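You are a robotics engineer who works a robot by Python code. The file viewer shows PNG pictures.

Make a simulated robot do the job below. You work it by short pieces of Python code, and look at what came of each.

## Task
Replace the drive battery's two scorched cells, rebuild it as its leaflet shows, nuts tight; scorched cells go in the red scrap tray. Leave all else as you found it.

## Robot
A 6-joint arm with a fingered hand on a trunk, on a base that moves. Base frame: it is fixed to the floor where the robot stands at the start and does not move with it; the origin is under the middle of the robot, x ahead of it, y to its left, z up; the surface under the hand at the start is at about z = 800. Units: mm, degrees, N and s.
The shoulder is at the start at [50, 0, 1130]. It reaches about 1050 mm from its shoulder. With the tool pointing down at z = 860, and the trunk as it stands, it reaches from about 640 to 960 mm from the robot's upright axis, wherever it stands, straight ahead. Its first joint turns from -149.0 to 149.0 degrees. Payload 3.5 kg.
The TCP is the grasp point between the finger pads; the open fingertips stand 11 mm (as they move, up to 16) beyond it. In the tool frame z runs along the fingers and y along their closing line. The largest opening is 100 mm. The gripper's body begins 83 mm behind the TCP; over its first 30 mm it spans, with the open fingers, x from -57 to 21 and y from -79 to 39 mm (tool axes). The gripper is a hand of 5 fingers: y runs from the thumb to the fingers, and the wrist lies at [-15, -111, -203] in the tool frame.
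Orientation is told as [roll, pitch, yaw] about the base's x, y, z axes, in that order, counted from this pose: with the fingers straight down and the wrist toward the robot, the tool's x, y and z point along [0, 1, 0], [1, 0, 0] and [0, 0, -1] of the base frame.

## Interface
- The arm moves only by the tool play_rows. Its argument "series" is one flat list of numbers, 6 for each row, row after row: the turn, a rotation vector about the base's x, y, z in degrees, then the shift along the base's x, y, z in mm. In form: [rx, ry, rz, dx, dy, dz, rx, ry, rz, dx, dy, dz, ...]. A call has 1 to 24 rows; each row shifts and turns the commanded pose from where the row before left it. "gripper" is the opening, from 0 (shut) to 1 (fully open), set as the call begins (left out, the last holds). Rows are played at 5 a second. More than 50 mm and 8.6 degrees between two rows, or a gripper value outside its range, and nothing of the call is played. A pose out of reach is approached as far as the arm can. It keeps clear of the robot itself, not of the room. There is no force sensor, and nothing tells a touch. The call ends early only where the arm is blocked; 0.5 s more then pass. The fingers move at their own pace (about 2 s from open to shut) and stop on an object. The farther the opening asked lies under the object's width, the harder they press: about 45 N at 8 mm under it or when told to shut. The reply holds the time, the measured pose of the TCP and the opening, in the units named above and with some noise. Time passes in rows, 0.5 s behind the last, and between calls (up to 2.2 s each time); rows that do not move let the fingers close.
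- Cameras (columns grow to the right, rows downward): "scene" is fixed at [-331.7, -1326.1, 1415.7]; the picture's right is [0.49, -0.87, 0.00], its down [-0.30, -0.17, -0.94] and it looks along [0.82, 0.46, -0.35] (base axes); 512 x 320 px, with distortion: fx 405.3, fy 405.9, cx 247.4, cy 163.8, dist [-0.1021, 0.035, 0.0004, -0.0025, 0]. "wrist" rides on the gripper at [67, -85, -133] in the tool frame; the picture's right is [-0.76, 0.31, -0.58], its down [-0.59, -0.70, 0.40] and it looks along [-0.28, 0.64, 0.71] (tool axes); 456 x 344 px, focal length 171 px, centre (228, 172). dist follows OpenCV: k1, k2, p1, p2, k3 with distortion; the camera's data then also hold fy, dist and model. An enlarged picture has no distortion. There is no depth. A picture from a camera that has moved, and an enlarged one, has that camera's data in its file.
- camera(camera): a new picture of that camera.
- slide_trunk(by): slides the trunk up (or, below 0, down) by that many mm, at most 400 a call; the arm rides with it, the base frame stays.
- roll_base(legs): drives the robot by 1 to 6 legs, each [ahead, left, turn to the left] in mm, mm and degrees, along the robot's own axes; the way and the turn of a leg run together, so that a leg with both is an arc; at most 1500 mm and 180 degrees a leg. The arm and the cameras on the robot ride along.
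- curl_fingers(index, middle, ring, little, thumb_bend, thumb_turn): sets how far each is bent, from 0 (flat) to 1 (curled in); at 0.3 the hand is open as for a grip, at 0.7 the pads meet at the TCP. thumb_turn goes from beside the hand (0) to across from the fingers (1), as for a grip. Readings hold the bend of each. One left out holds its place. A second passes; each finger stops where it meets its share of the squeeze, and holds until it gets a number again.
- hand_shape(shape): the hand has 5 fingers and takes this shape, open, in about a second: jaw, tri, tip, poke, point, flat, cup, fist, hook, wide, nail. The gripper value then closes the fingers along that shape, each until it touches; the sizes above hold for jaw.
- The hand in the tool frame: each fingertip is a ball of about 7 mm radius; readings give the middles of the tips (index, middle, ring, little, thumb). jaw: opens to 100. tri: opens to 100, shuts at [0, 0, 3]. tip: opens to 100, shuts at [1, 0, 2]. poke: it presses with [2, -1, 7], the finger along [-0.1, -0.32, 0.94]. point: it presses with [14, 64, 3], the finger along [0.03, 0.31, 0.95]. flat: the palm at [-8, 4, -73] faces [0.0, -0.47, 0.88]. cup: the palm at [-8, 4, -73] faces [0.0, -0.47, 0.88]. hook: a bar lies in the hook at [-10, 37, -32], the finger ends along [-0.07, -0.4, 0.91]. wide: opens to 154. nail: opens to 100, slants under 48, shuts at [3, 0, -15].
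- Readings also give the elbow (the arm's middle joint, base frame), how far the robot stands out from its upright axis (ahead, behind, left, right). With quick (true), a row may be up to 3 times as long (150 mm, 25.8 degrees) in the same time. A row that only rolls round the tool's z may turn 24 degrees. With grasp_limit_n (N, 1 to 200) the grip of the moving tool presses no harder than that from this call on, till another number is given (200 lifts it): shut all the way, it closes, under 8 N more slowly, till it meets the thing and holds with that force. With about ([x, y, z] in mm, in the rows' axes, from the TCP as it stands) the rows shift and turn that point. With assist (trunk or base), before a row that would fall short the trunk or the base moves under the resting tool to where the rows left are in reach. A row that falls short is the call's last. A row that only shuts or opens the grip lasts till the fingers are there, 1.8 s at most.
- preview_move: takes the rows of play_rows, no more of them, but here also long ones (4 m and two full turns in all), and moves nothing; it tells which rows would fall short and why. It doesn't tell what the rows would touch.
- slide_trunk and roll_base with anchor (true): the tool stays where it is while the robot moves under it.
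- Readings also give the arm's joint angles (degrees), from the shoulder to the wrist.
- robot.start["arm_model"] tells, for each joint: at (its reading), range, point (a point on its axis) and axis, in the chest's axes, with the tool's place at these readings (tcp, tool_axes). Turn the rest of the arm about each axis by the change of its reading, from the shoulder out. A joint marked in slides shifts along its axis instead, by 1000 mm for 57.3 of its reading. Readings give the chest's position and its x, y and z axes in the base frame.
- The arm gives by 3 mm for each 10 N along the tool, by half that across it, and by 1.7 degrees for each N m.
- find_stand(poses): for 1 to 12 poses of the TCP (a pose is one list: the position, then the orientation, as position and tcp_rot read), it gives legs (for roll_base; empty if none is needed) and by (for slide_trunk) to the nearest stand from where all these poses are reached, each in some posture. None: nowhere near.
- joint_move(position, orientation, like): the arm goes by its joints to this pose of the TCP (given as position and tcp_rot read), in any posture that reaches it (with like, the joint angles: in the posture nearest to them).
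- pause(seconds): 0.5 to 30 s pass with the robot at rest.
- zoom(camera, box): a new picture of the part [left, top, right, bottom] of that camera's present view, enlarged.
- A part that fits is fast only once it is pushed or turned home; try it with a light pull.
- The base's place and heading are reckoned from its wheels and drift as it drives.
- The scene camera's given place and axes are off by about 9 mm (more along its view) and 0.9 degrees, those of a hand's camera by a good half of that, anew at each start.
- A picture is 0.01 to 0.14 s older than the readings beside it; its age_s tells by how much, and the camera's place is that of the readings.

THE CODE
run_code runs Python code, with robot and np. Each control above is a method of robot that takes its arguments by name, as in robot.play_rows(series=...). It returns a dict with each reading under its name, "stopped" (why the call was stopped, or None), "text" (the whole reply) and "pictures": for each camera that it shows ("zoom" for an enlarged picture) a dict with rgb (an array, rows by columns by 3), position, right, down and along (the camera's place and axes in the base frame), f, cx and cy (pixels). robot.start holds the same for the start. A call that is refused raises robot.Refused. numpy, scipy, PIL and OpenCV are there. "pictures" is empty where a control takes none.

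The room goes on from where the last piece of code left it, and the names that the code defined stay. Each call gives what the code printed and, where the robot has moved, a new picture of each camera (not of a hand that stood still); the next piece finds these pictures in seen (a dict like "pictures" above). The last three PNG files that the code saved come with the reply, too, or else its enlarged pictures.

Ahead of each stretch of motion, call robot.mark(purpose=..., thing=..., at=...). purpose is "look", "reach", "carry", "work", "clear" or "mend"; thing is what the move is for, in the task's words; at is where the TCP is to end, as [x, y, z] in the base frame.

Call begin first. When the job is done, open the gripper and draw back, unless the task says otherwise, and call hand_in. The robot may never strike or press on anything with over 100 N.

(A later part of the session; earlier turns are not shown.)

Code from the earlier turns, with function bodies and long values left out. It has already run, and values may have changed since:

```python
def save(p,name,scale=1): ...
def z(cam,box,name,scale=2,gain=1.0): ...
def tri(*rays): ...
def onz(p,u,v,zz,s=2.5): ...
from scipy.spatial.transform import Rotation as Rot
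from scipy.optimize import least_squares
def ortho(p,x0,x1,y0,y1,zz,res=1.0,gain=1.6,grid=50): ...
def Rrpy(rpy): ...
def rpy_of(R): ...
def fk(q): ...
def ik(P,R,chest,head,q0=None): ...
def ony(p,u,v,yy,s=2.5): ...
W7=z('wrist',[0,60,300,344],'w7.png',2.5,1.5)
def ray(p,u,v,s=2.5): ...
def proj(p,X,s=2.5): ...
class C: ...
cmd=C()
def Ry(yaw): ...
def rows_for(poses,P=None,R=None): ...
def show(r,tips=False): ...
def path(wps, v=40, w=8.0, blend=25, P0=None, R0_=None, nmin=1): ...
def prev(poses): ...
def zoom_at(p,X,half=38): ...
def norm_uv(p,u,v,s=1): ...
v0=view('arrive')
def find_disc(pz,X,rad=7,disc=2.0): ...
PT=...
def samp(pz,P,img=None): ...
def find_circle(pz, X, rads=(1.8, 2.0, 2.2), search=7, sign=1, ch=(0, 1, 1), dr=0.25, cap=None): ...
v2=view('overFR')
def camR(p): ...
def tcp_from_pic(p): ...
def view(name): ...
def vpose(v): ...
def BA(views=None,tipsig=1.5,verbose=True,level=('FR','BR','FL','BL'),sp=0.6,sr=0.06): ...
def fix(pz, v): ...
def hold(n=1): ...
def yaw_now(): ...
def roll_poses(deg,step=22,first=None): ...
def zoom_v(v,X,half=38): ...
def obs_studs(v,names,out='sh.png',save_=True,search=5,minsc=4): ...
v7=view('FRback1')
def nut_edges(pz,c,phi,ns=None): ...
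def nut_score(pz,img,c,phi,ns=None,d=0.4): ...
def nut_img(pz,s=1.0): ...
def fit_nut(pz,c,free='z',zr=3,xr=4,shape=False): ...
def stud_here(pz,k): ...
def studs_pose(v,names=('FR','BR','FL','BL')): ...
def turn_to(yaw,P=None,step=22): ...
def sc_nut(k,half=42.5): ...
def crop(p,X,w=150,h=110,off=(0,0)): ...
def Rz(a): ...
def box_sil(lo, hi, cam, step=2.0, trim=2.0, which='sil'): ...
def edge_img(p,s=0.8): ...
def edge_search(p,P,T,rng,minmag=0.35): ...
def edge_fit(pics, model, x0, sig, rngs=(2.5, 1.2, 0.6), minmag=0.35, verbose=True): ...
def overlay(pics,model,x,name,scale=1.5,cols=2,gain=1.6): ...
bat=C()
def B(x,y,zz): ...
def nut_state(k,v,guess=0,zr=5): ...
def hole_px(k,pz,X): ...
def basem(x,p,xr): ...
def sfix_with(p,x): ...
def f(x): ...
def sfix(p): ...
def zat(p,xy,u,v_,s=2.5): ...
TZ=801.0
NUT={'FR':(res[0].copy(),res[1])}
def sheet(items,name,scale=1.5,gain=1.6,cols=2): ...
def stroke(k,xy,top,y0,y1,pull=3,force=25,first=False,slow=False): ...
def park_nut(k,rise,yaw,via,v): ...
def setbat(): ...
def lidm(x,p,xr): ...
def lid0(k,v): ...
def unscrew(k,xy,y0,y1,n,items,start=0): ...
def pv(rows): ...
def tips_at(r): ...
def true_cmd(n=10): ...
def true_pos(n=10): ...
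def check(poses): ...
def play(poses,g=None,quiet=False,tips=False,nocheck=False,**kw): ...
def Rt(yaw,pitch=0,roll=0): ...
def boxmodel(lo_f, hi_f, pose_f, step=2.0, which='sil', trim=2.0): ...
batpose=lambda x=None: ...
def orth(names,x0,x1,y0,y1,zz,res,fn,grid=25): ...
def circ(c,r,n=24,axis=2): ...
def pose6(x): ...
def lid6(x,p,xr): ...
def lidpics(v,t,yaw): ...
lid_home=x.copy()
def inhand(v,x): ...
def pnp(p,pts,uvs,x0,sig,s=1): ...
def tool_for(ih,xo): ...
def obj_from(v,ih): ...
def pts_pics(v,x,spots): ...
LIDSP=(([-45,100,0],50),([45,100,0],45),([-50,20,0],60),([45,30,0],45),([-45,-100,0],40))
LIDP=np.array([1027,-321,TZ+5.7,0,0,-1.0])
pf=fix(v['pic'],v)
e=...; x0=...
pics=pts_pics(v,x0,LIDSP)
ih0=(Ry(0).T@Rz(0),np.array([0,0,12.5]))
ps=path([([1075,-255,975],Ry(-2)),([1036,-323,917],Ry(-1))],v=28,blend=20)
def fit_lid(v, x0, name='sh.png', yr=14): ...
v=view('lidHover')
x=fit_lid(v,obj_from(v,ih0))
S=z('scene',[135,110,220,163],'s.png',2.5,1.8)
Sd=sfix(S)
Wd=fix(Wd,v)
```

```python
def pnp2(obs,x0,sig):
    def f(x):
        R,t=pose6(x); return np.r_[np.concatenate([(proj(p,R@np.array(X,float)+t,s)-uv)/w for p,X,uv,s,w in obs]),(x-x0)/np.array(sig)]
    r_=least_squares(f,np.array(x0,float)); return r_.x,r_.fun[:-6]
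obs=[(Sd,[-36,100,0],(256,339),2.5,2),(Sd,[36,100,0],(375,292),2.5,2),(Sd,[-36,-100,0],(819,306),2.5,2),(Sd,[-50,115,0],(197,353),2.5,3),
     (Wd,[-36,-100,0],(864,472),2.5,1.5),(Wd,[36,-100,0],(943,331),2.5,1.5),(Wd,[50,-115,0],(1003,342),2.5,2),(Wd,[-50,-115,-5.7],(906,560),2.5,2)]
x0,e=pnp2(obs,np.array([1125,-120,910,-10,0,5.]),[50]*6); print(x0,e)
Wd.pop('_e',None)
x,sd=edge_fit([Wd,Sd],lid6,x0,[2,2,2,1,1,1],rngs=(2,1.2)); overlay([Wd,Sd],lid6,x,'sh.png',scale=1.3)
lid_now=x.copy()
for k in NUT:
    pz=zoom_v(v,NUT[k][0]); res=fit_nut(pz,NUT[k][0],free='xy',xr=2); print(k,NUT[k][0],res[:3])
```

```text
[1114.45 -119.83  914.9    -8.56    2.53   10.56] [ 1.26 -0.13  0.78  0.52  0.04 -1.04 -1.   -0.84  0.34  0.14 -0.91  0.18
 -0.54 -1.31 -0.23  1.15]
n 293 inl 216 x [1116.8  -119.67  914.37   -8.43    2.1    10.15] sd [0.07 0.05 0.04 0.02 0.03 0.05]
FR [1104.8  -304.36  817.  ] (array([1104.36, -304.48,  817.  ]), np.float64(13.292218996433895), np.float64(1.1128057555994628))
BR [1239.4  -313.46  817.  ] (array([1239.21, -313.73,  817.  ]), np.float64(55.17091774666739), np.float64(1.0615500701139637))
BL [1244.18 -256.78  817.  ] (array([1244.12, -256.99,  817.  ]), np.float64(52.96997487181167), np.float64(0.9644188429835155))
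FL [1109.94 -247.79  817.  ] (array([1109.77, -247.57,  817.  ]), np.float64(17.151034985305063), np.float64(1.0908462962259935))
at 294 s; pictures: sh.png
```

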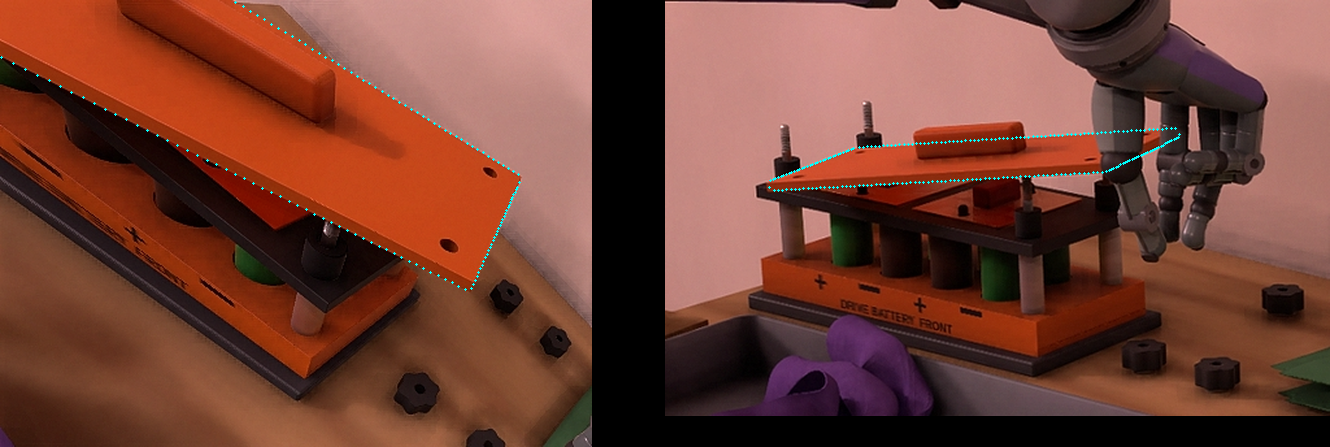

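```python
Rl,tl=pose6(lid_now)
Rg=Rl@Ry(-90); Gh=tl+Rl@[0,0,12.0]
robot.mark(purpose='mend',thing='lid',at=Gh.tolist())
r=robot.hand_shape(shape='tip'); cmd.r=r; print(r['fingertips'],r['opening'],r['bend'])
ps=path([([1045,-315,975],Ry(-25)),(Gh+Rl@[-5,-20,60],Rl@Ry(-78)),(Gh+Rl@[0,0,30],Rg)],w=8.3,blend=18)
play(ps,g=0.88,tips=True)
v=view('overLid2'); 
LIDSP2=(([45,100,0],60),([-45,100,0],50),([45,-100,0],40),([50,0,0],60),([-50,0,0],45))
pics=pts_pics(v,lid_now,LIDSP2); x,sd=edge_fit(pics,lid6,lid_now,[3,3,2,1,1,1],rngs=(3,1.5,0.6)); overlay(pics,lid6,x,'sh.png',scale=0.7,cols=3)
print(inhand(v,x)[1], Rot.from_matrix(Ry(-90)@inhand(v,x)[0]).as_rotvec(degrees=True))
```

```text
[[0.9, 55.7, -0.4], [-9.1, -11.5, -30.6], [-24.4, -16.0, -41.2], [-32.9, -15.8, -48.7], [-0.4, -56.0, 3.3]] 99.6 [0.31, 0.9, 0.94, 0.96, 0.3, 1.0]
t 297.6 cmd [1117.2 -113.3  955.9] [ -2.1  -8.4 -79.5] | err [-0.5  1.1 -0.7] [-0.19  0.04 -0.17] open 88.6 stop None q [-23.6, 84.9, 0.0, 12.2, -43.9, -97.4, 101.8] chest z 1201.6
  tips [[1.1, 50.0, 1.2], [-9.1, -12.9, -31.9], [-24.4, -16.7, -41.3], [-32.9, -15.8, -48.7], [0.1, -51.4, 3.2]] bend [0.35, 0.91, 0.94, 0.96, 0.35, 0.98]
n 168 inl 148 x [1115.14 -118.49  914.33   -8.32    1.77   10.13] sd [0.04 0.05 0.11 0.08 0.13 0.03]
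[-1.15 -0.49 41.43] [ 0.21 -0.47  0.05]
at 298 s; pictures: scene, wrist, sh.png
```

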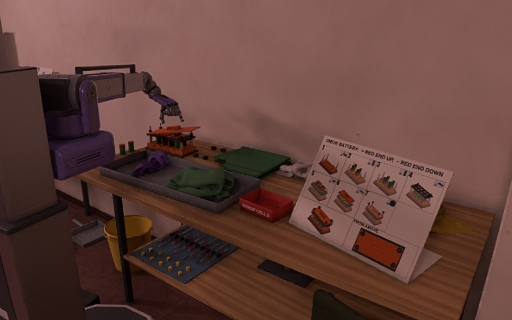

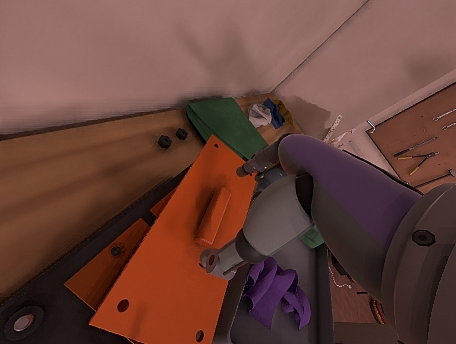

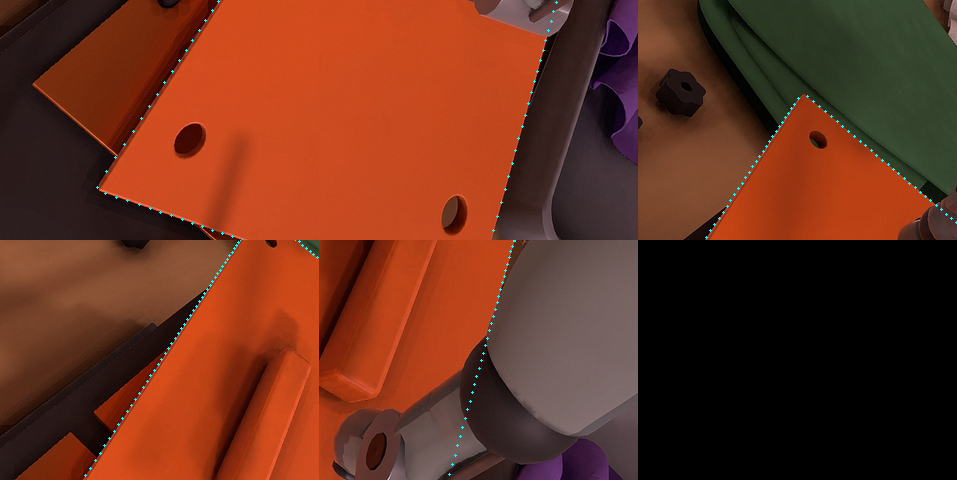

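```python
def toolshift(d): return cmd.P+cmd.R@np.array(d,float)
play([(toolshift([-1.5,-0.4,14]),cmd.R),(toolshift([-1.7,-0.5,24]),cmd.R),(toolshift([-1.7,-0.5,29.6]),cmd.R)],quiet=True)
play(hold(1),g=0,grasp_limit_n=20,tips=True)
play(hold(1)+[(cmd.P+[0,0,d],cmd.R) for d in (2,6,10)],tips=True)
ihp=(Ry(-90).T,np.array([0.6,0,11.8]))
v=view('lidUp2'); x0=obj_from(v,ihp); pics=pts_pics(v,x0,LIDSP2); x,sd=edge_fit(pics,lid6,x0,[3,3,2,3,3,3],rngs=(5,2.5,1.2,0.6)); overlay(pics,lid6,x,'sh.png',scale=0.7,cols=3)
def rep(v,x,ref):
    ih=inhand(v,x); print('in hand',ih[1],'turn',Rot.from_matrix(ih[0]@ref[0].T).as_rotvec(degrees=True)); return ih
ih=rep(v,x,ihp)
```

```text
t 300.7 cmd [1115.2 -117.6  926.6] [ -2.1  -8.4 -79.5] | err [ 1.4 -1.6 -0.8] [ 0.1   0.1  -0.07] open 60.5 stop None q [-23.2, 82.5, 0.0, 12.2, -43.6, -95.3, 103.0] chest z 1201.6
  tips [[0.7, 36.1, 3.9], [-7.5, -14.6, -40.7], [-22.4, -19.3, -47.9], [-29.8, -18.6, -57.4], [0.3, -42.0, 2.8]] bend [0.45, 0.97, 0.98, 1.0, 0.44, 1.0]
t 301.9 cmd [1115.2 -117.6  936.6] [ -2.1  -8.4 -79.5] | err [-0.6 -0.1 -1.2] [-0.13  0.26  0.  ] open 59.0 stop None q [-23.3, 83.3, 0.0, 12.1, -43.7, -96.0, 102.5] chest z 1201.6
  tips [[0.7, 36.1, 3.9], [-8.8, -15.2, -47.8], [-23.5, -19.9, -53.8], [-30.4, -16.8, -61.7], [0.3, -42.0, 2.8]] bend [0.45, 1.0, 1.0, 1.0, 0.44, 1.0]
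n 132 inl 125 x [1114.11 -118.05  923.79   -9.41    1.33   11.13] sd [0.05 0.11 0.11 0.09 0.15 0.03]
in hand [ 0.25 -1.82 12.38] turn [-0.96  1.14 -0.78]
at 302 s; pictures: scene, wrist, sh.png
```

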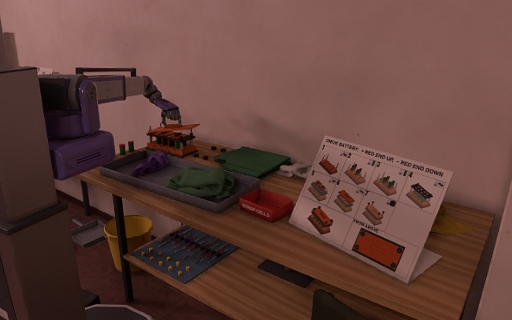

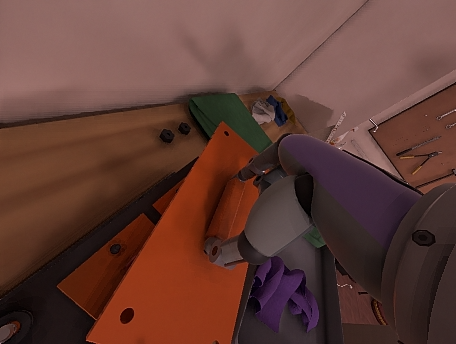

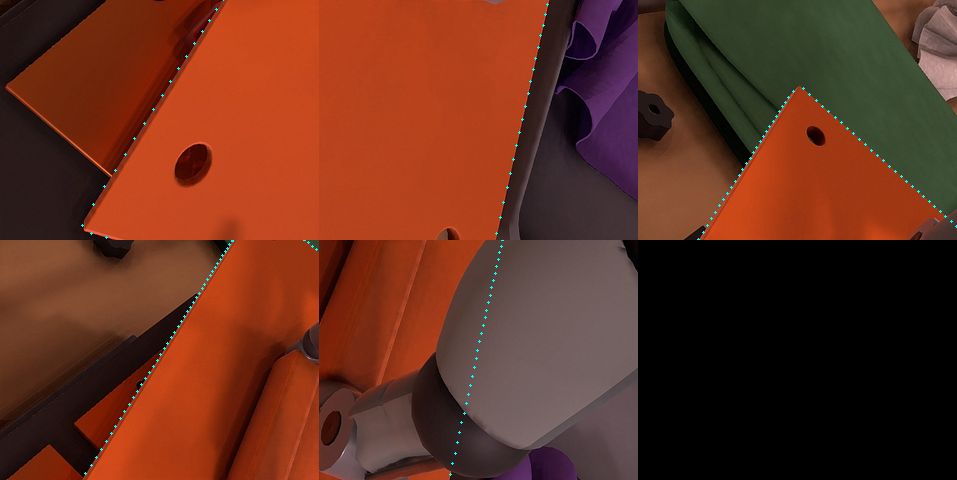

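```python
robot.mark(purpose='carry',thing='lid',at=[1027,-322,819])
T0=tool_for(ih,[1112,-122,945,-3,0,8]); T1=tool_for(ih,[1050,-300,942,0,0,0]); T2=tool_for(ih,LIDP+[4,-3,100,0,0,0]); T3=tool_for(ih,LIDP+[2,-1,48,0,0,0])
play(path([T0,T1,T2,T3],v=30,w=5,blend=18),tips=True)
v=view('lidHover2'); x0=obj_from(v,ih); pics=pts_pics(v,x0,LIDSP2); x,sd=edge_fit(pics,lid6,x0,[3,3,2,3,3,3],rngs=(4,2,1.2,0.6)); overlay(pics,lid6,x,'sh.png',scale=0.7,cols=3)
ih2=rep(v,x,ihp)
```

```text
t 304.7 cmd [1028.9 -324.   867.1] [ -1.1   1.  -91.8] | err [ 0.9 -1.4  0. ] [-0.15  0.16  0.09] open 59.6 stop None q [-3.7, 77.2, 0.0, 6.1, -36.0, -83.7, 101.1] chest z 1202.4
  tips [[-0.6, 37.3, 4.3], [-7.7, -15.7, -49.2], [-22.8, -19.5, -55.2], [-31.8, -17.2, -62.0], [0.9, -41.6, 3.1]] bend [0.45, 1.0, 1.0, 1.0, 0.44, 1.0]
n 132 inl 109 x [1028.82 -323.1   853.93   -0.63   -0.27   -1.11] sd [0.05 0.11 0.11 0.1  0.16 0.03]
in hand [-0.13 -1.72 13.21] turn [-1.5   1.6  -0.56]
at 305 s; pictures: scene, wrist, sh.png
```

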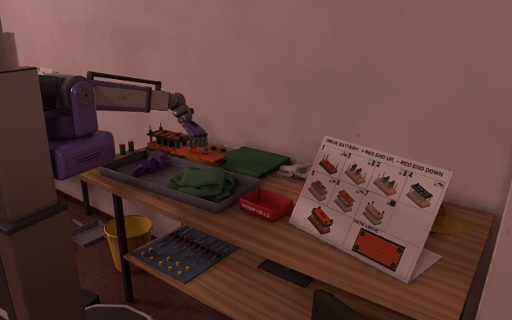

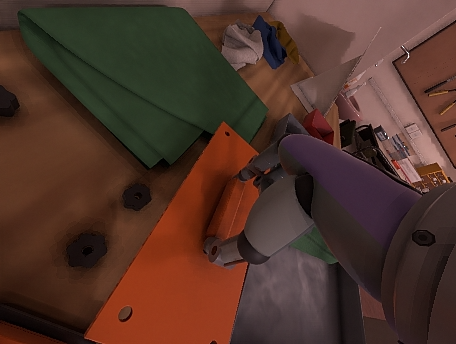

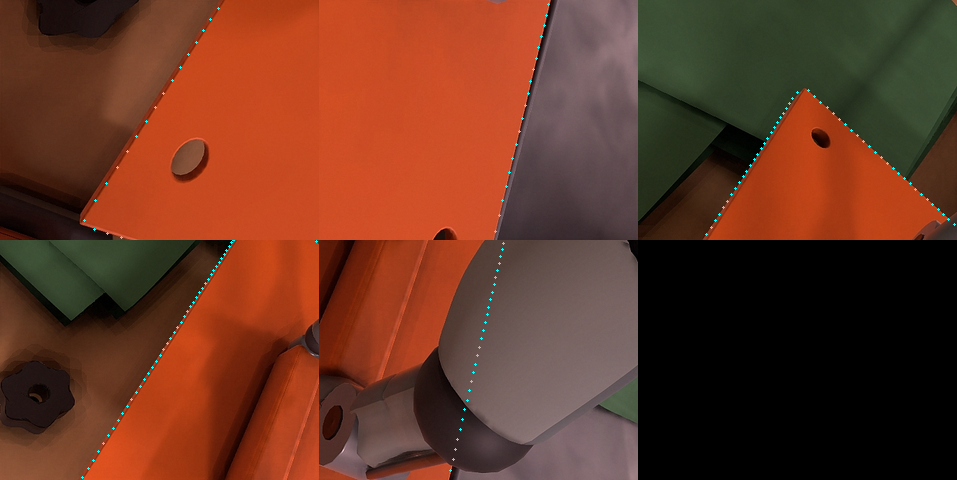

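```python
ih=(ih2[0],(ih[1]+2*ih2[1])/3)
LIDP=np.array([1027,-321.0,TZ+5.7,0,0,-1.0])
play([tool_for(ih,LIDP+[0,0,d,0,0,0]) for d in (36,20,9,3.5,1,-0.4)],quiet=True)
v=view('lidDown'); pics=pts_pics(v,LIDP,LIDSP2); x,sd=edge_fit(pics,lid6,LIDP,[3,3,2,1,1,1],rngs=(2.5,1.2,0.6)); rep(v,x,ihp)
robot.mark(purpose='clear',thing='lid',at=(cmd.P+[0,0,40]).tolist())
play(hold(1)+[(cmd.P+[0,0,10],cmd.R),(cmd.P+[0,0,40],cmd.R)],g=0.88,tips=True)
v=view('lidLeft'); pics=pts_pics(v,LIDP,LIDSP2); x,sd=edge_fit(pics,lid6,x,[3,3,0.5,.1,.1,1],rngs=(2.5,1.2,0.6)); lid_park=x.copy()
Sk=sfix(z('scene',[140,112,225,165],'s.png',2.5,1.8))
```

```text
STOPPED time_s: 306.0
position: [1027.1, -324.9, 833.8]
tcp_rot: [-1.2, -0.1, -91.6]
opening: 62.4
shape: tip
bend: [0.44, 1.0, 1.0, 1.0, 0.45, 1.0]
fingertips: [[-2.6, 38.4, 2.8], [-7.7, -15.7, -49.2], [-22.8, -19.5, -55.2], [-31.8, -17.2, -62.0], [0.8, -41.6, 2.4]]
joint angles: [-4.0, 73.8, 0.0, 6.6, -37.3, -81.4, 103.5]
elbow: [923.4, -221.0, 1063.0]
joints allow a turn about the tool's z of: [80.0, -250.0]
trunk travel left (down, up): [-700.0, 10.0]
robot x, y, heading: [396.3, -254.4, -0.1]
stands out: [717.0, 347.0, 318.0, 318.0]
chest position: [397.0, -253.1, 1202.3]
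chest axes: [[1.0, -0.0011, 0.0018], [0.0011, 1.0, -0.0013], [-0.0018, 0.0013, 1.0]]
Traceback (most recent call last):
  File "code65", line 4, in <module>
    play([tool_for(ih,LIDP+[0,0,d,0,0,0]) for d in (36,20,9,3.5,1,-0.4)],quiet=True)
    ~~~~^^^^^^^^^^^^^^^^^^^^^^^^^^^^^^^^^^^^^^^^^^^^^^^^^^^^^^^^^^^^^^^^^^^^^^^^^^^^
  File "code50", line 26, in play
    print('STOPPED',r['text']); raise RuntimeError('stopped')
                                ^^^^^^^^^^^^^^^^^^^^^^^^^^^^^
RuntimeError: stopped
at 306 s; pictures: scene, wrist
```

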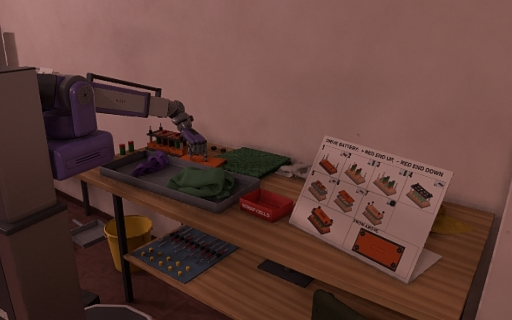

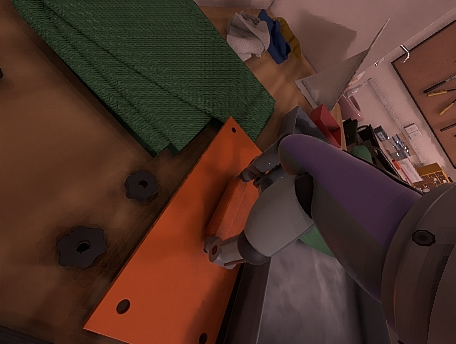

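```python
v=view('blocked'); v['load']=1
S=z('scene',[140,100,235,170],'s.png',2.5,2.0)
x0=obj_from(v,ih); pics=pts_pics(v,x0,LIDSP2); x,sd=edge_fit(pics,lid6,x0,[3,3,3,3,3,3],rngs=(5,2.5,1.2,0.6)); rep(v,x,ihp)
print(v['pic']['position'], PT['FR'])
overlay(pics,lid6,x,'sh.png',scale=0.7,cols=3)
```

```text
n 109 inl 106 x [1026.39 -331.48  823.4    -1.55   -3.98   -3.37] sd [0.41 1.81 1.57 0.28 1.33 0.06]
in hand [ 0.66  6.29 10.71] turn [-1.45  5.15  1.87]
[1097.2 -241.9  965.7] [1089.31 -181.89  918.01]
at 306 s; pictures: s.png, sh.png
```

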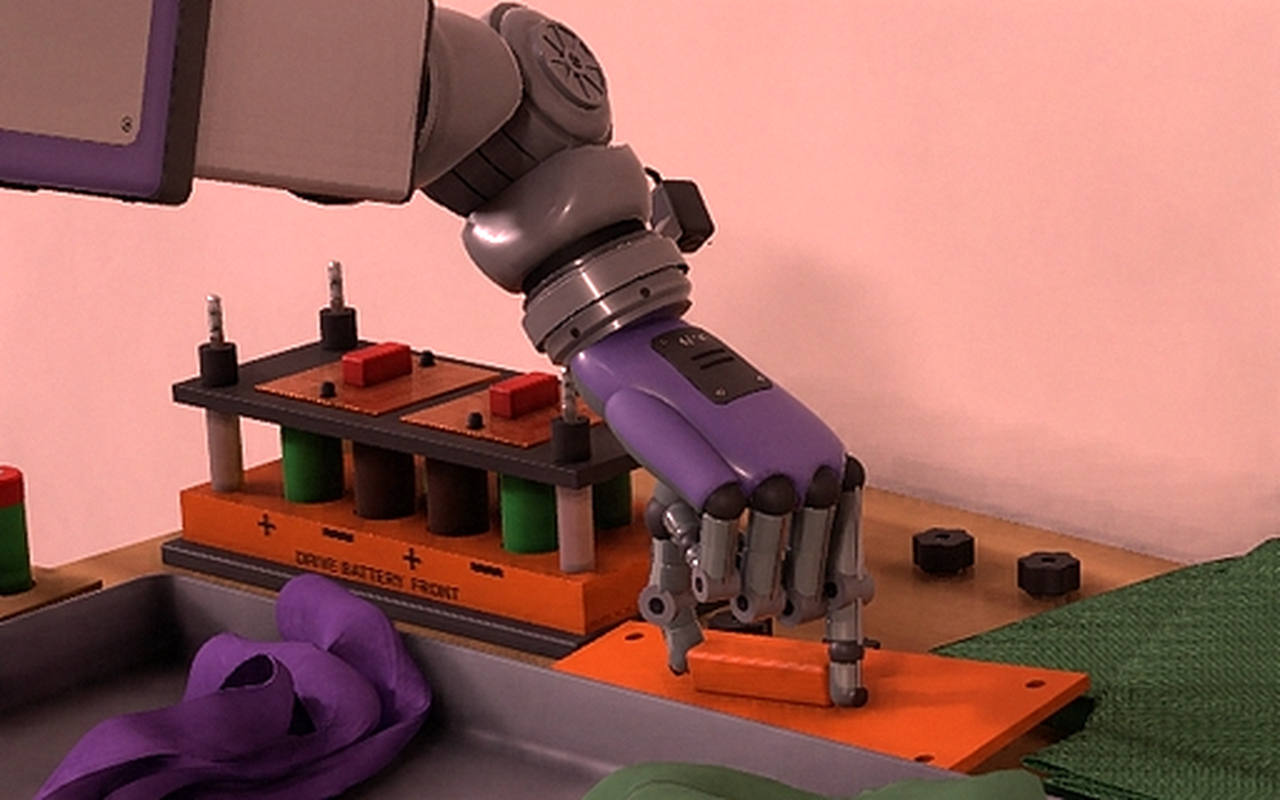

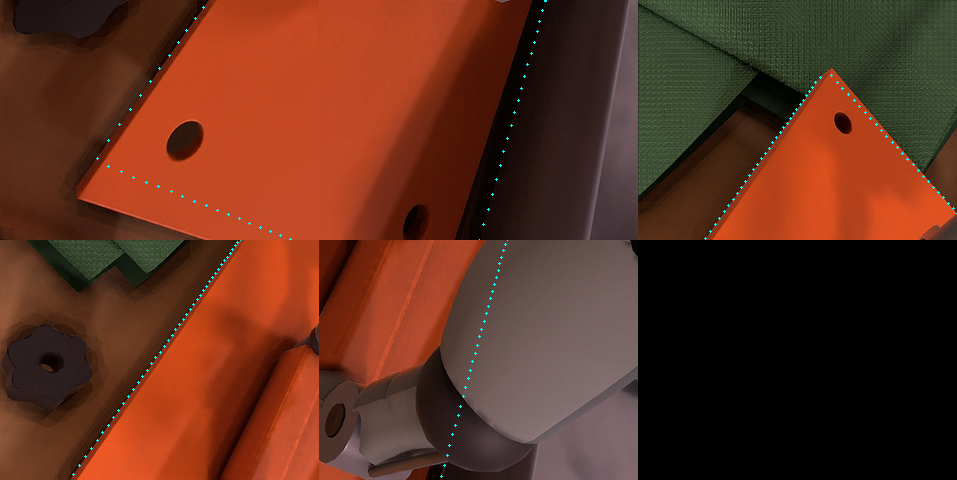

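```python
Sb=sfix(S); pf=fix(v['pic'],v)
obs=[(Sb,[36,100,0],(634,636),2.5,2),(Sb,[36,-100,0],(1036,684),2.5,2),(Sb,[50,-115,0],(1089,674),2.5,3),
     (pics[0],[36,100,0],(185,140),0.7,0.5),(pics[2],[36,-100,0],(843-638,123),0.7,0.5),(pics[2],[50,-115,0],(833-638,68),0.7,0.7),(pics[0],[50,115,0],(80,198),0.7,1)]
x0,e=pnp2(obs,x,[50]*6); print(x0,e)
pics=pts_pics(v,x0,LIDSP2); x,sd=edge_fit(pics+[Sb],lid6,x0,[2,2,2,2,2,2],rngs=(2,1.2,0.8)); ihb=rep(v,x,ihp)
R,t=pose6(x); print([ (R@np.array(c)+t).round(1).tolist() for c in ([50,115,-5.7],[-50,115,-5.7],[50,-115,-5.7],[-50,-115,-5.7])])
Wc=zoom_v(v,[1075,-400,820],half=70); sheet([(Wc,[])],'w.png',scale=2.5,gain=2.2)
Sc=sfix(z('scene',[195,140,280,193],'s.png',2.5,2.5))
```

```text
[1026.6  -324.99  820.6    -5.52   -7.08   -2.26] [ 0.53  1.73 -1.02  0.64 -0.82  0.17  1.74 -0.29  0.51  0.62 -0.81 -1.15
 -2.8   0.2 ]
n 285 inl 198 x [1026.86 -324.6   821.45   -5.22   -7.02   -2.34] sd [0.03 0.07 0.04 0.02 0.05 0.03]
in hand [ 0.97 -0.61 12.63] turn [-5.11  8.17  1.14]
[[1083.1, -212.8, 811.5], [983.9, -208.7, 799.3], [1071.2, -441.5, 832.3], [972.0, -437.5, 820.1]]
at 306 s; pictures: w.png, s.png
```

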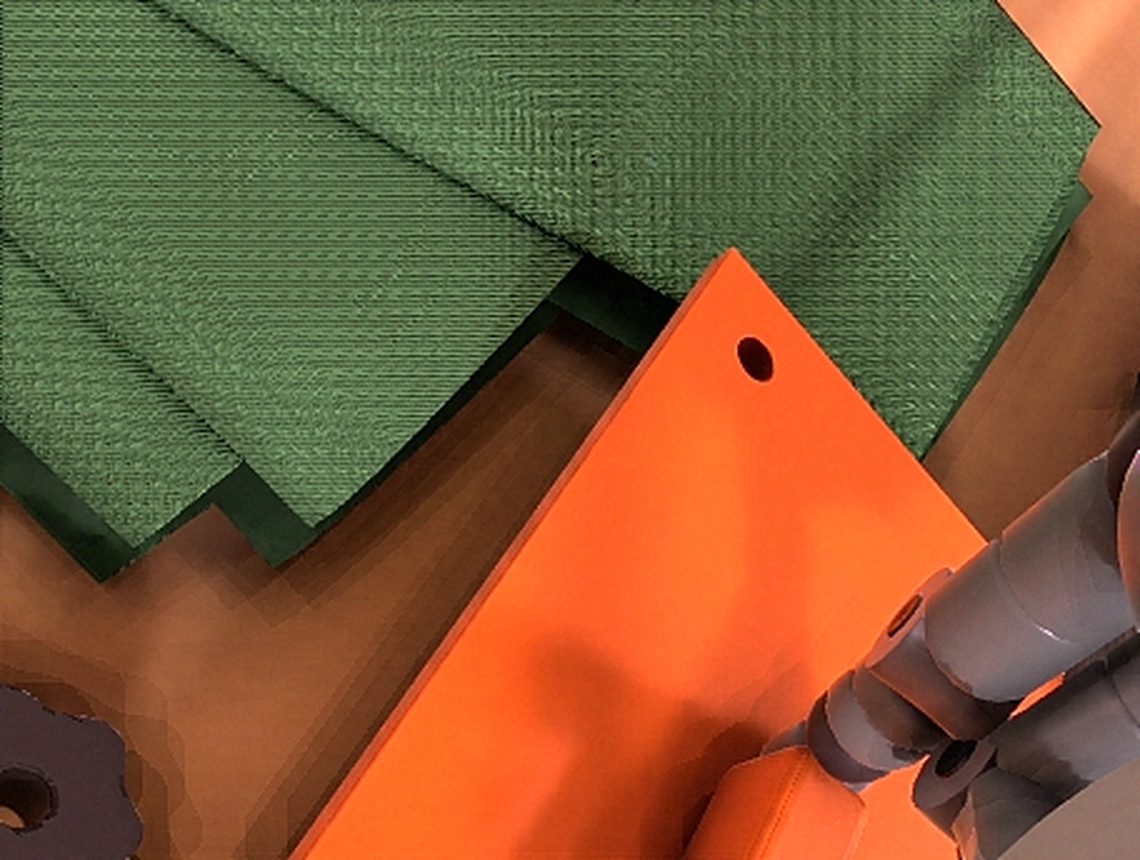

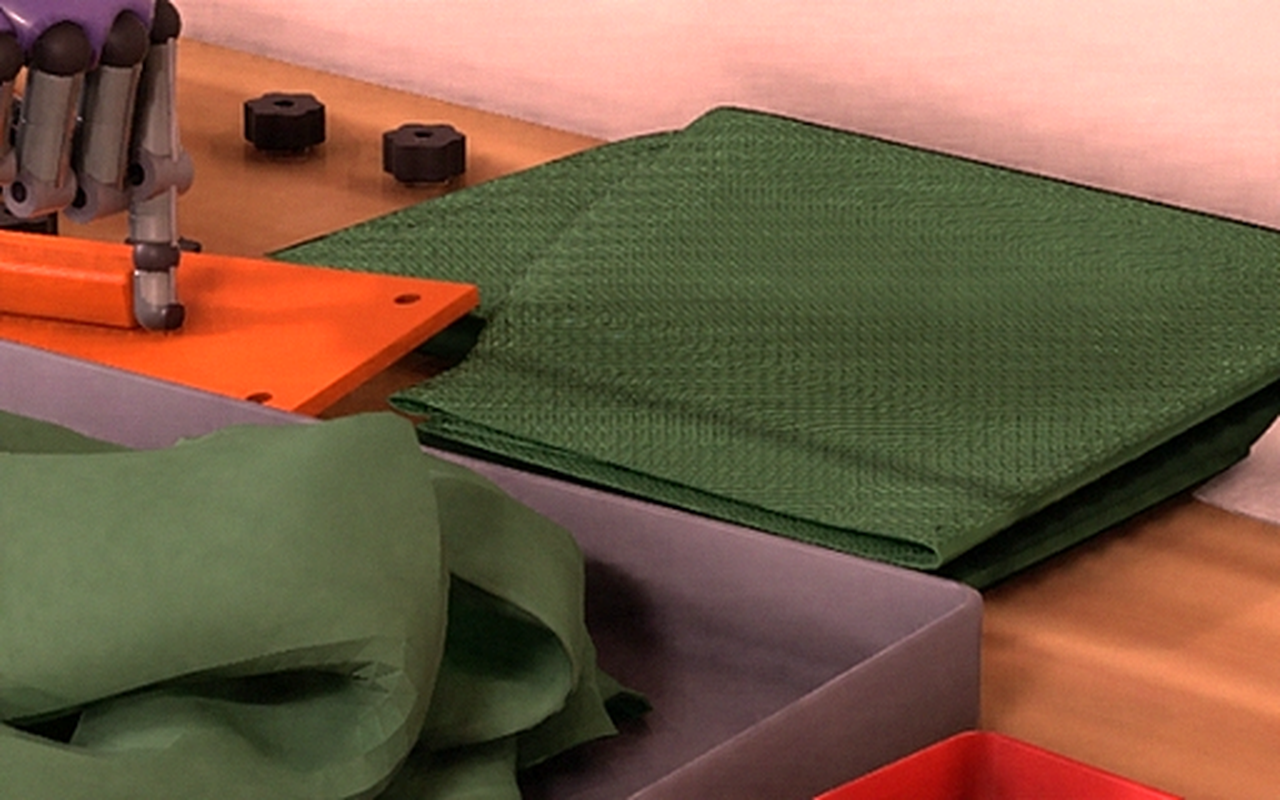

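```python
robot.mark(purpose='mend',thing='lid',at=(cmd.P+[0,0,65]).tolist())
play([(cmd.P+[0,0,d],cmd.R) for d in (8,18,35,55,65)],tips=True)
print(cmd.r['chest position'],cmd.r['chest axes'],cmd.r['robot x, y, heading'])
v=view('lidUp3'); x0=obj_from(v,ihb); pf=fix(v['pic'],v); x0,_=edge_fit([pf],lid6,x0,[2,2,2,4,5,2],rngs=(10,6,3))
pics=pts_pics(v,x0,LIDSP2); x,sd=edge_fit(pics,lid6,x0,[3,3,2,3,3,3],rngs=(4,2,1.2,0.6)); overlay(pics,lid6,x,'sh.png',scale=0.7,cols=3)
ih=rep(v,x,ihp)
Wc=zoom_v(v,[1130,-480,825],half=135); sheet([(Wc,[])],'w.png',scale=2.5,gain=2.2)
Sc=sfix(z('scene',[205,135,300,194],'s.png',2.5,2.5))
for k in ('FR','FL'):
    pz=zoom_v(v,NUT[k][0]); res=fit_nut(pz,NUT[k][0],free='xy',xr=2); print(k,NUT[k][0],res[:3])
```

```text
t 307.5 cmd [1027.3 -323.1  884.2] [ -1.6   1.5 -91.6] | err [-0.7 -1.5 -1.8] [-0.09 -0.   -0.12] open 61.4 stop None q [-3.6, 78.8, 0.0, 5.9, -35.3, -85.2, 99.7] chest z 1202.9
  tips [[-1.5, 37.1, 3.0], [-7.7, -15.7, -49.2], [-22.8, -19.5, -55.2], [-31.8, -17.2, -62.0], [0.8, -41.6, 2.4]] bend [0.44, 1.0, 1.0, 1.0, 0.45, 1.0]
[400.8, -253.1, 1202.9] [[1.0, -0.0011, -0.0009], [0.0011, 1.0, -0.0007], [0.0009, 0.0007, 1.0]] [396.3, -254.4, -0.1]
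n 160 inl 80 x [1026.65 -323.65  868.5    -3.82   -5.45   -2.01] sd [0.04 0.07 0.1  0.08 0.12 0.03]
n 139 inl 106 x [1026.42 -323.48  867.9    -4.11   -5.04   -1.98] sd [0.05 0.1  0.12 0.11 0.15 0.04]
in hand [ 0.23 -0.31 15.2 ] turn [-5.58  6.75  0.5 ]
FR [1104.8  -304.36  817.  ] (array([1104.63, -304.2 ,  817.  ]), np.float64(14.155793548326296), np.float64(0.9282593378895341))
FL [1109.94 -247.79  817.  ] (array([1109.73, -247.35,  817.  ]), np.float64(17.82974115962307), np.float64(0.6655408364921739))
at 308 s; pictures: scene, wrist, sh.png, w.png, s.png
```

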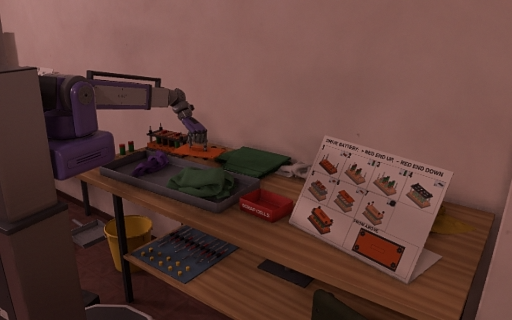

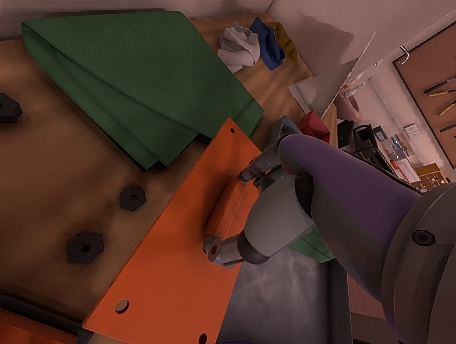

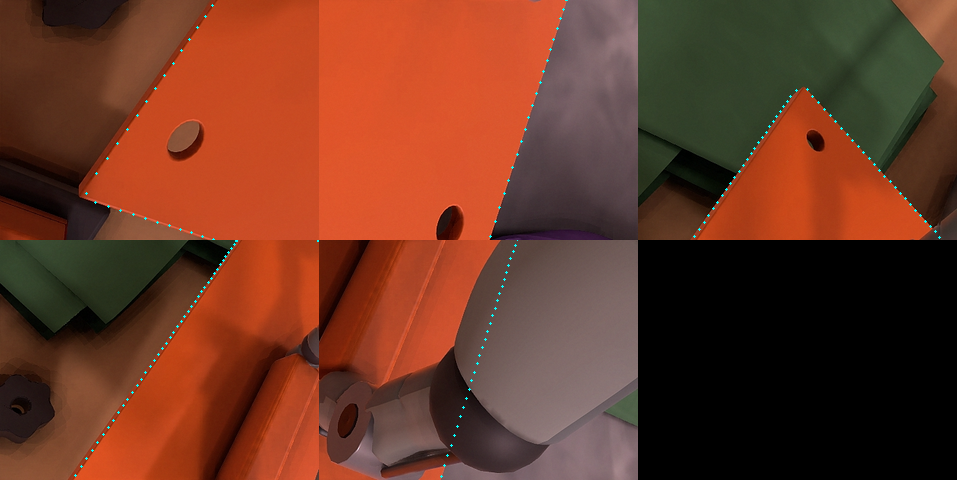

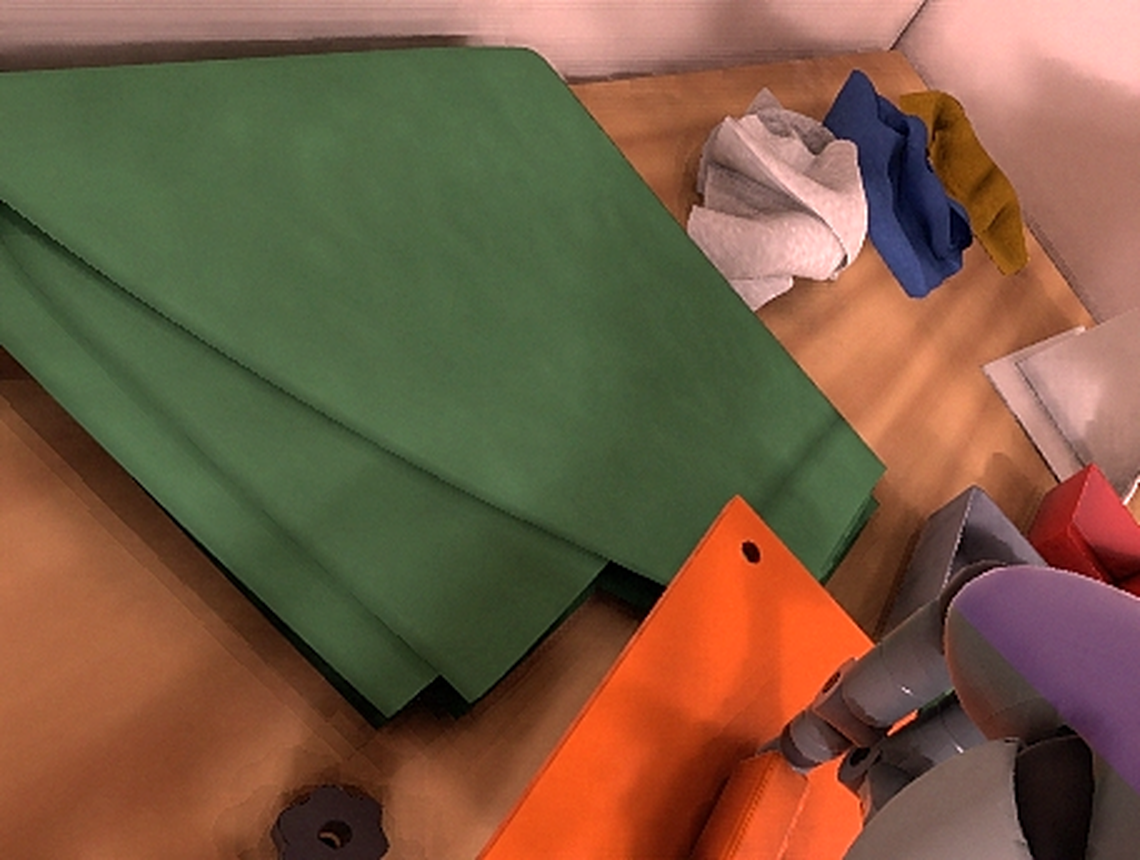

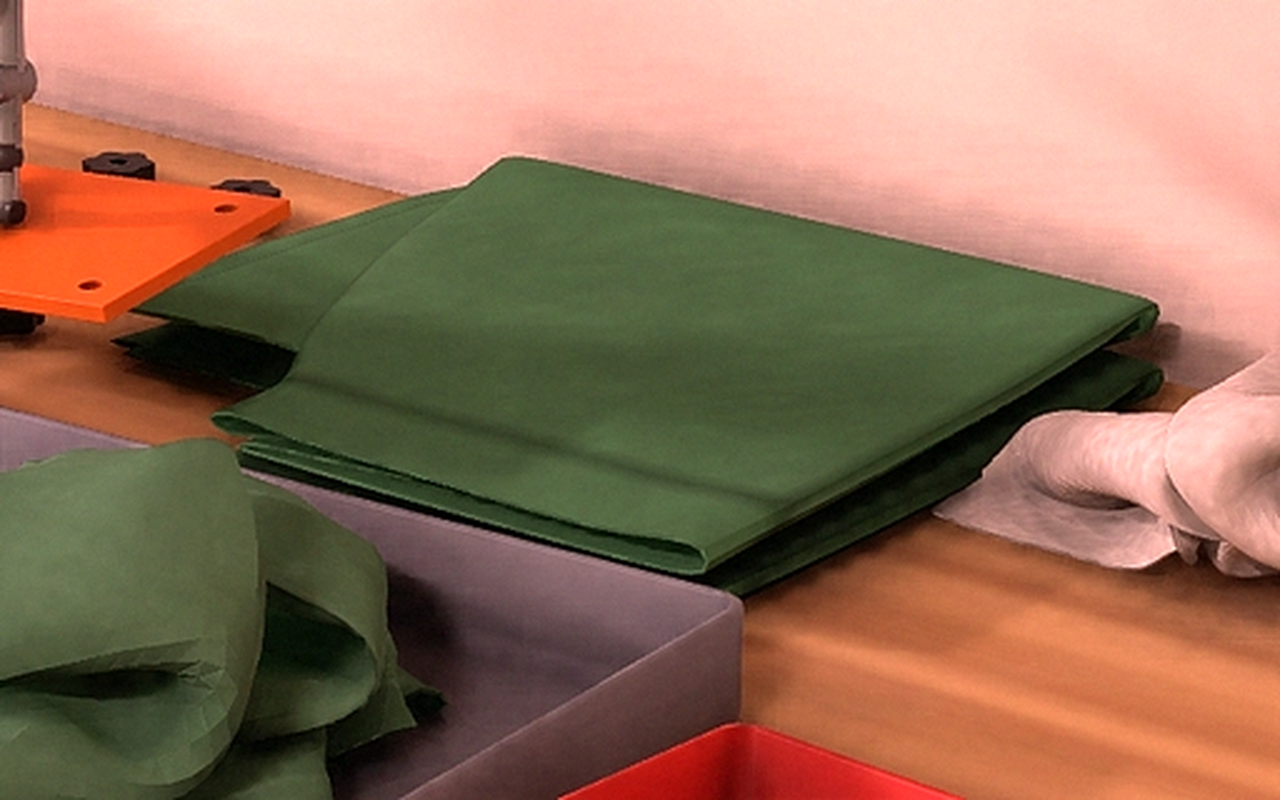

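```python
Sg=sfix(robot.zoom(camera='scene',box=[155,122,240,175])['pictures']['zoom'])
x2,sd=edge_fit(pics+[Sg],lid6,x,[3,3,2,3,3,3],rngs=(2,1.2,0.8)); ih=rep(v,x2,ihp)
R,t=pose6(x2); P,Rh=vpose(v)
print('tips in lid frame',[(R.T@(P+Rh@np.array(cmd.r['fingertips'][i])-t)).round(1).tolist() for i in (0,4)])
sheet([(crop(Sg,t+[0,0,15],260,160),[])],'s.png',scale=4,gain=2.2)
W7f=fix(W7,v0); Wv2=fix(v2['pic'],v2); Wv7=fix(v7['pic'],v7)
print('front right',*tri(ray(Sc,708,549),ray(Wc,886,466)))
print('back right',*tri(ray(Sc,1158,305),ray(Wc,528,48)))
print('back left',*tri(ray(Sc,505,157),ray(W7f,662,425),ray(Wv7,144,58,1)))
print('notch',*tri(ray(Sc,298,350),ray(Wc,609,560),ray(W7f,601,703)))
print('front left',*tri(ray(Sc,213,416),ray(W7f,566,853),ray(Wv7,253,142,1)))
print('flap',*tri(ray(Sc,132,311),ray(Wc,387,718),ray(W7f,498,603)))
print('flap2',*tri(ray(Wc,468,704),ray(W7f,508,638)))
```

```text
n 351 inl 261 x [1027.39 -323.57  869.27   -3.57   -4.26   -2.69] sd [0.03 0.06 0.03 0.02 0.03 0.02]
in hand [ 1.17 -0.28 13.8 ] turn [-5.06  5.95  1.17]
tips in lid frame [[-0.9, -38.2, 7.6], [0.2, 40.1, 15.0]]
front right [ 990.73 -636.71  826.17] [0.7770873258738068, 0.7770873258740087]
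back right [1256.1  -664.9   829.13] [0.13660231483916302, 0.13660231483913374]
back left [1291.89 -393.4   828.38] [1.2812325871629386, 3.0978430742307594, 4.109357209677648]
notch [1087.61 -433.71  823.38] [0.5448754643715336, 1.8890127584050684, 1.6523347622283329]
front left [1019.1  -442.76  818.07] [5.22296536716997, 5.788980731192832, 7.9458040083558]
flap [1114.75 -343.5   810.18] [5.889537668680885, 2.3297623419063496, 3.7179456785516427]
flap2 [1097.02 -354.06  821.56] [0.5178127829446013, 0.5178127829448221]
at 308 s; pictures: s.png
```

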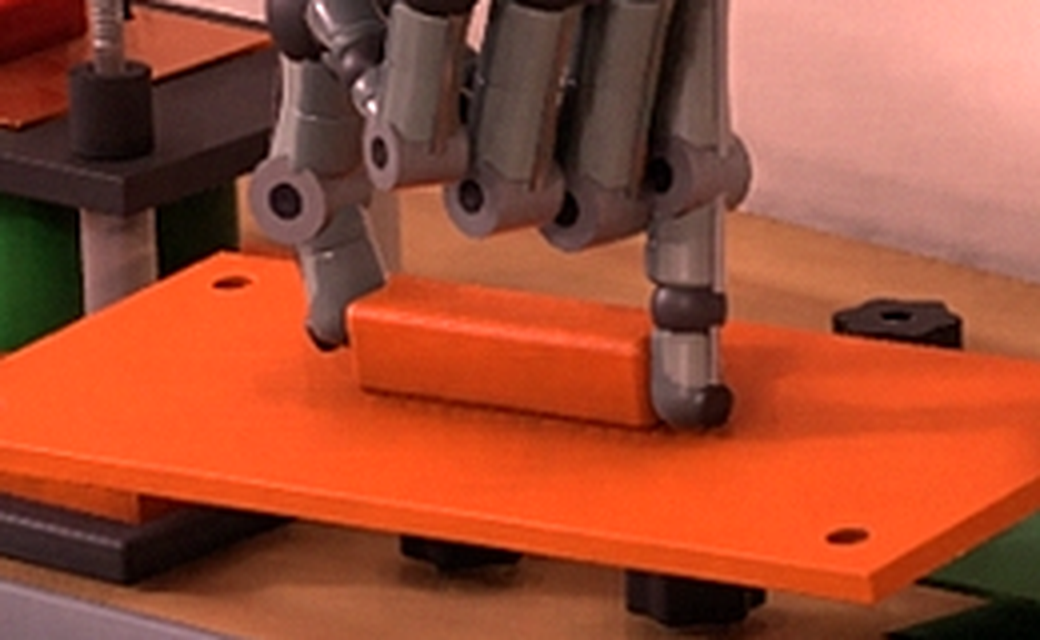

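```python
LIDP=np.array([1128,-522,828.5+5.7,0,-0.5,-4.0])
T=tool_for(ih,LIDP)
robot.mark(purpose='carry',thing='lid',at=T[0].tolist())
ps=path([tool_for(ih,[1045,-365,868,0,0,-3]),tool_for(ih,LIDP+[-3,6,22,0,0,0]),tool_for(ih,LIDP+[0,0,8,0,0,0])],v=24,w=3,blend=15)
ps+=[tool_for(ih,LIDP+[0,0,d,0,0,0]) for d in (4,1.5,0)]
play(ps,tips=True); print(cmd.r['chest position'])
v=view('lidDown'); v['load']=1; x0=obj_from(v,ih); pf=fix(v['pic'],v); x0,_=edge_fit([pf],lid6,x0,[2,2,2,4,5,2],rngs=(8,5,3))
Sg=sfix(z('scene',[205,135,290,188],'s.png',2,2.0))
pics=pts_pics(v,x0,LIDSP2); x,sd=edge_fit(pics+[Sg],lid6,x0,[3,3,2,3,3,3],rngs=(3,1.5,0.8)); rep(v,x,ih)
```

```text
t 310.6 cmd [1128.1 -523.5  848. ] [ -5.4   5.1 -93.1] | err [-1.7 -1.3  3.3] [-0.01 -0.21  0.13] open 61.4 stop None q [14.6, 79.0, 0.0, 13.9, -32.9, -78.7, 82.9] chest z 1203.1
  tips [[-2.2, 37.9, 3.3], [-7.7, -15.7, -49.2], [-22.8, -19.5, -55.2], [-31.8, -17.2, -62.0], [0.8, -41.6, 2.4]] bend [0.44, 1.0, 1.0, 1.0, 0.45, 1.0]
[400.5, -253.5, 1203.1]
n 150 inl 94 x [1125.54 -522.9   837.99   -0.04   -1.07   -3.63] sd [0.04 0.08 0.11 0.09 0.14 0.03]
n 342 inl 288 x [1126.42 -524.57  838.45    0.05   -0.05   -3.81] sd [0.03 0.07 0.03 0.02 0.03 0.02]
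in hand [ 0.82  0.99 13.57] turn [ 0.05 -0.58  0.05]
at 311 s; pictures: scene, wrist, s.png
```

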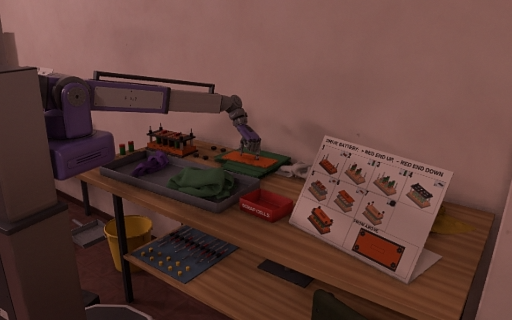

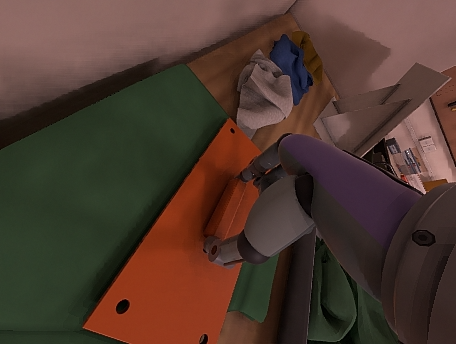

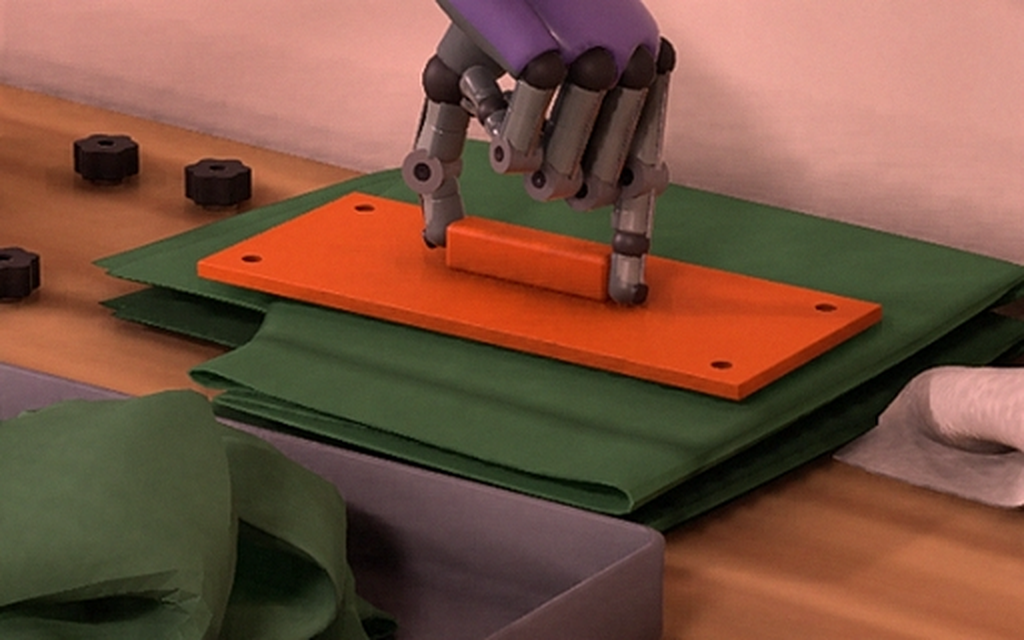

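```python
robot.mark(purpose='clear',thing='lid',at=(cmd.P+[0,0,40]).tolist())
P0=cmd.P.copy(); R0c=cmd.R.copy()
play([(P0+[0,0,3],R0c)]*2+[(P0+[0,0,14],R0c),(P0+[0,0,40],Ry(-93))],g=0.88,quiet=True)
v=view('lidLeft'); pics=pts_pics(v,x,LIDSP2); x,sd=edge_fit(pics,lid6,x,[3,3,1,.5,.5,1],rngs=(2.5,1.2,0.6)); lid_park=x.copy()
LR=B(0,-42,0)
robot.mark(purpose='reach',thing='right link',at=[LR[0],LR[1],892])
play(path([([1125,-400,945],Ry(-70)),([LR[0],LR[1]-25,955],Ry(-15)),([LR[0],LR[1],940],Ry(bat.yaw))],w=8.3,blend=25),g=0.48,tips=True)
v=view('overLinkR'); vLR=v
Wl=zoom_v(v,B(0,-35,885),half=60); Wl2=zoom_v(v,B(0,50,885),half=75)
sheet([(Wl,[]),(Wl2,[])],'sh.png',scale=1.6)
```

```text
n 161 inl 150 x [1127.4  -522.67  838.45    0.07    0.07   -3.84] sd [0.04 0.27 0.16 0.09 0.16 0.03]
t 315.7 cmd [1128.8 -126.1  940. ] [ 0.   0.  -3.5] | err [-0.9  3.  -1.1] [-0.1   0.01 -0.28] open 48.1 stop None q [-12.2, 84.1, 0.0, 5.8, -12.7, -48.9, 21.2] chest z 1202.1
  tips [[0.4, 31.3, 4.2], [-9.4, -11.1, -33.3], [-23.7, -17.2, -40.5], [-34.9, -14.6, -49.6], [-0.3, -32.7, 2.9]] bend [0.5, 0.91, 0.94, 0.96, 0.52, 1.0]
at 316 s; pictures: scene, wrist, sh.png
```

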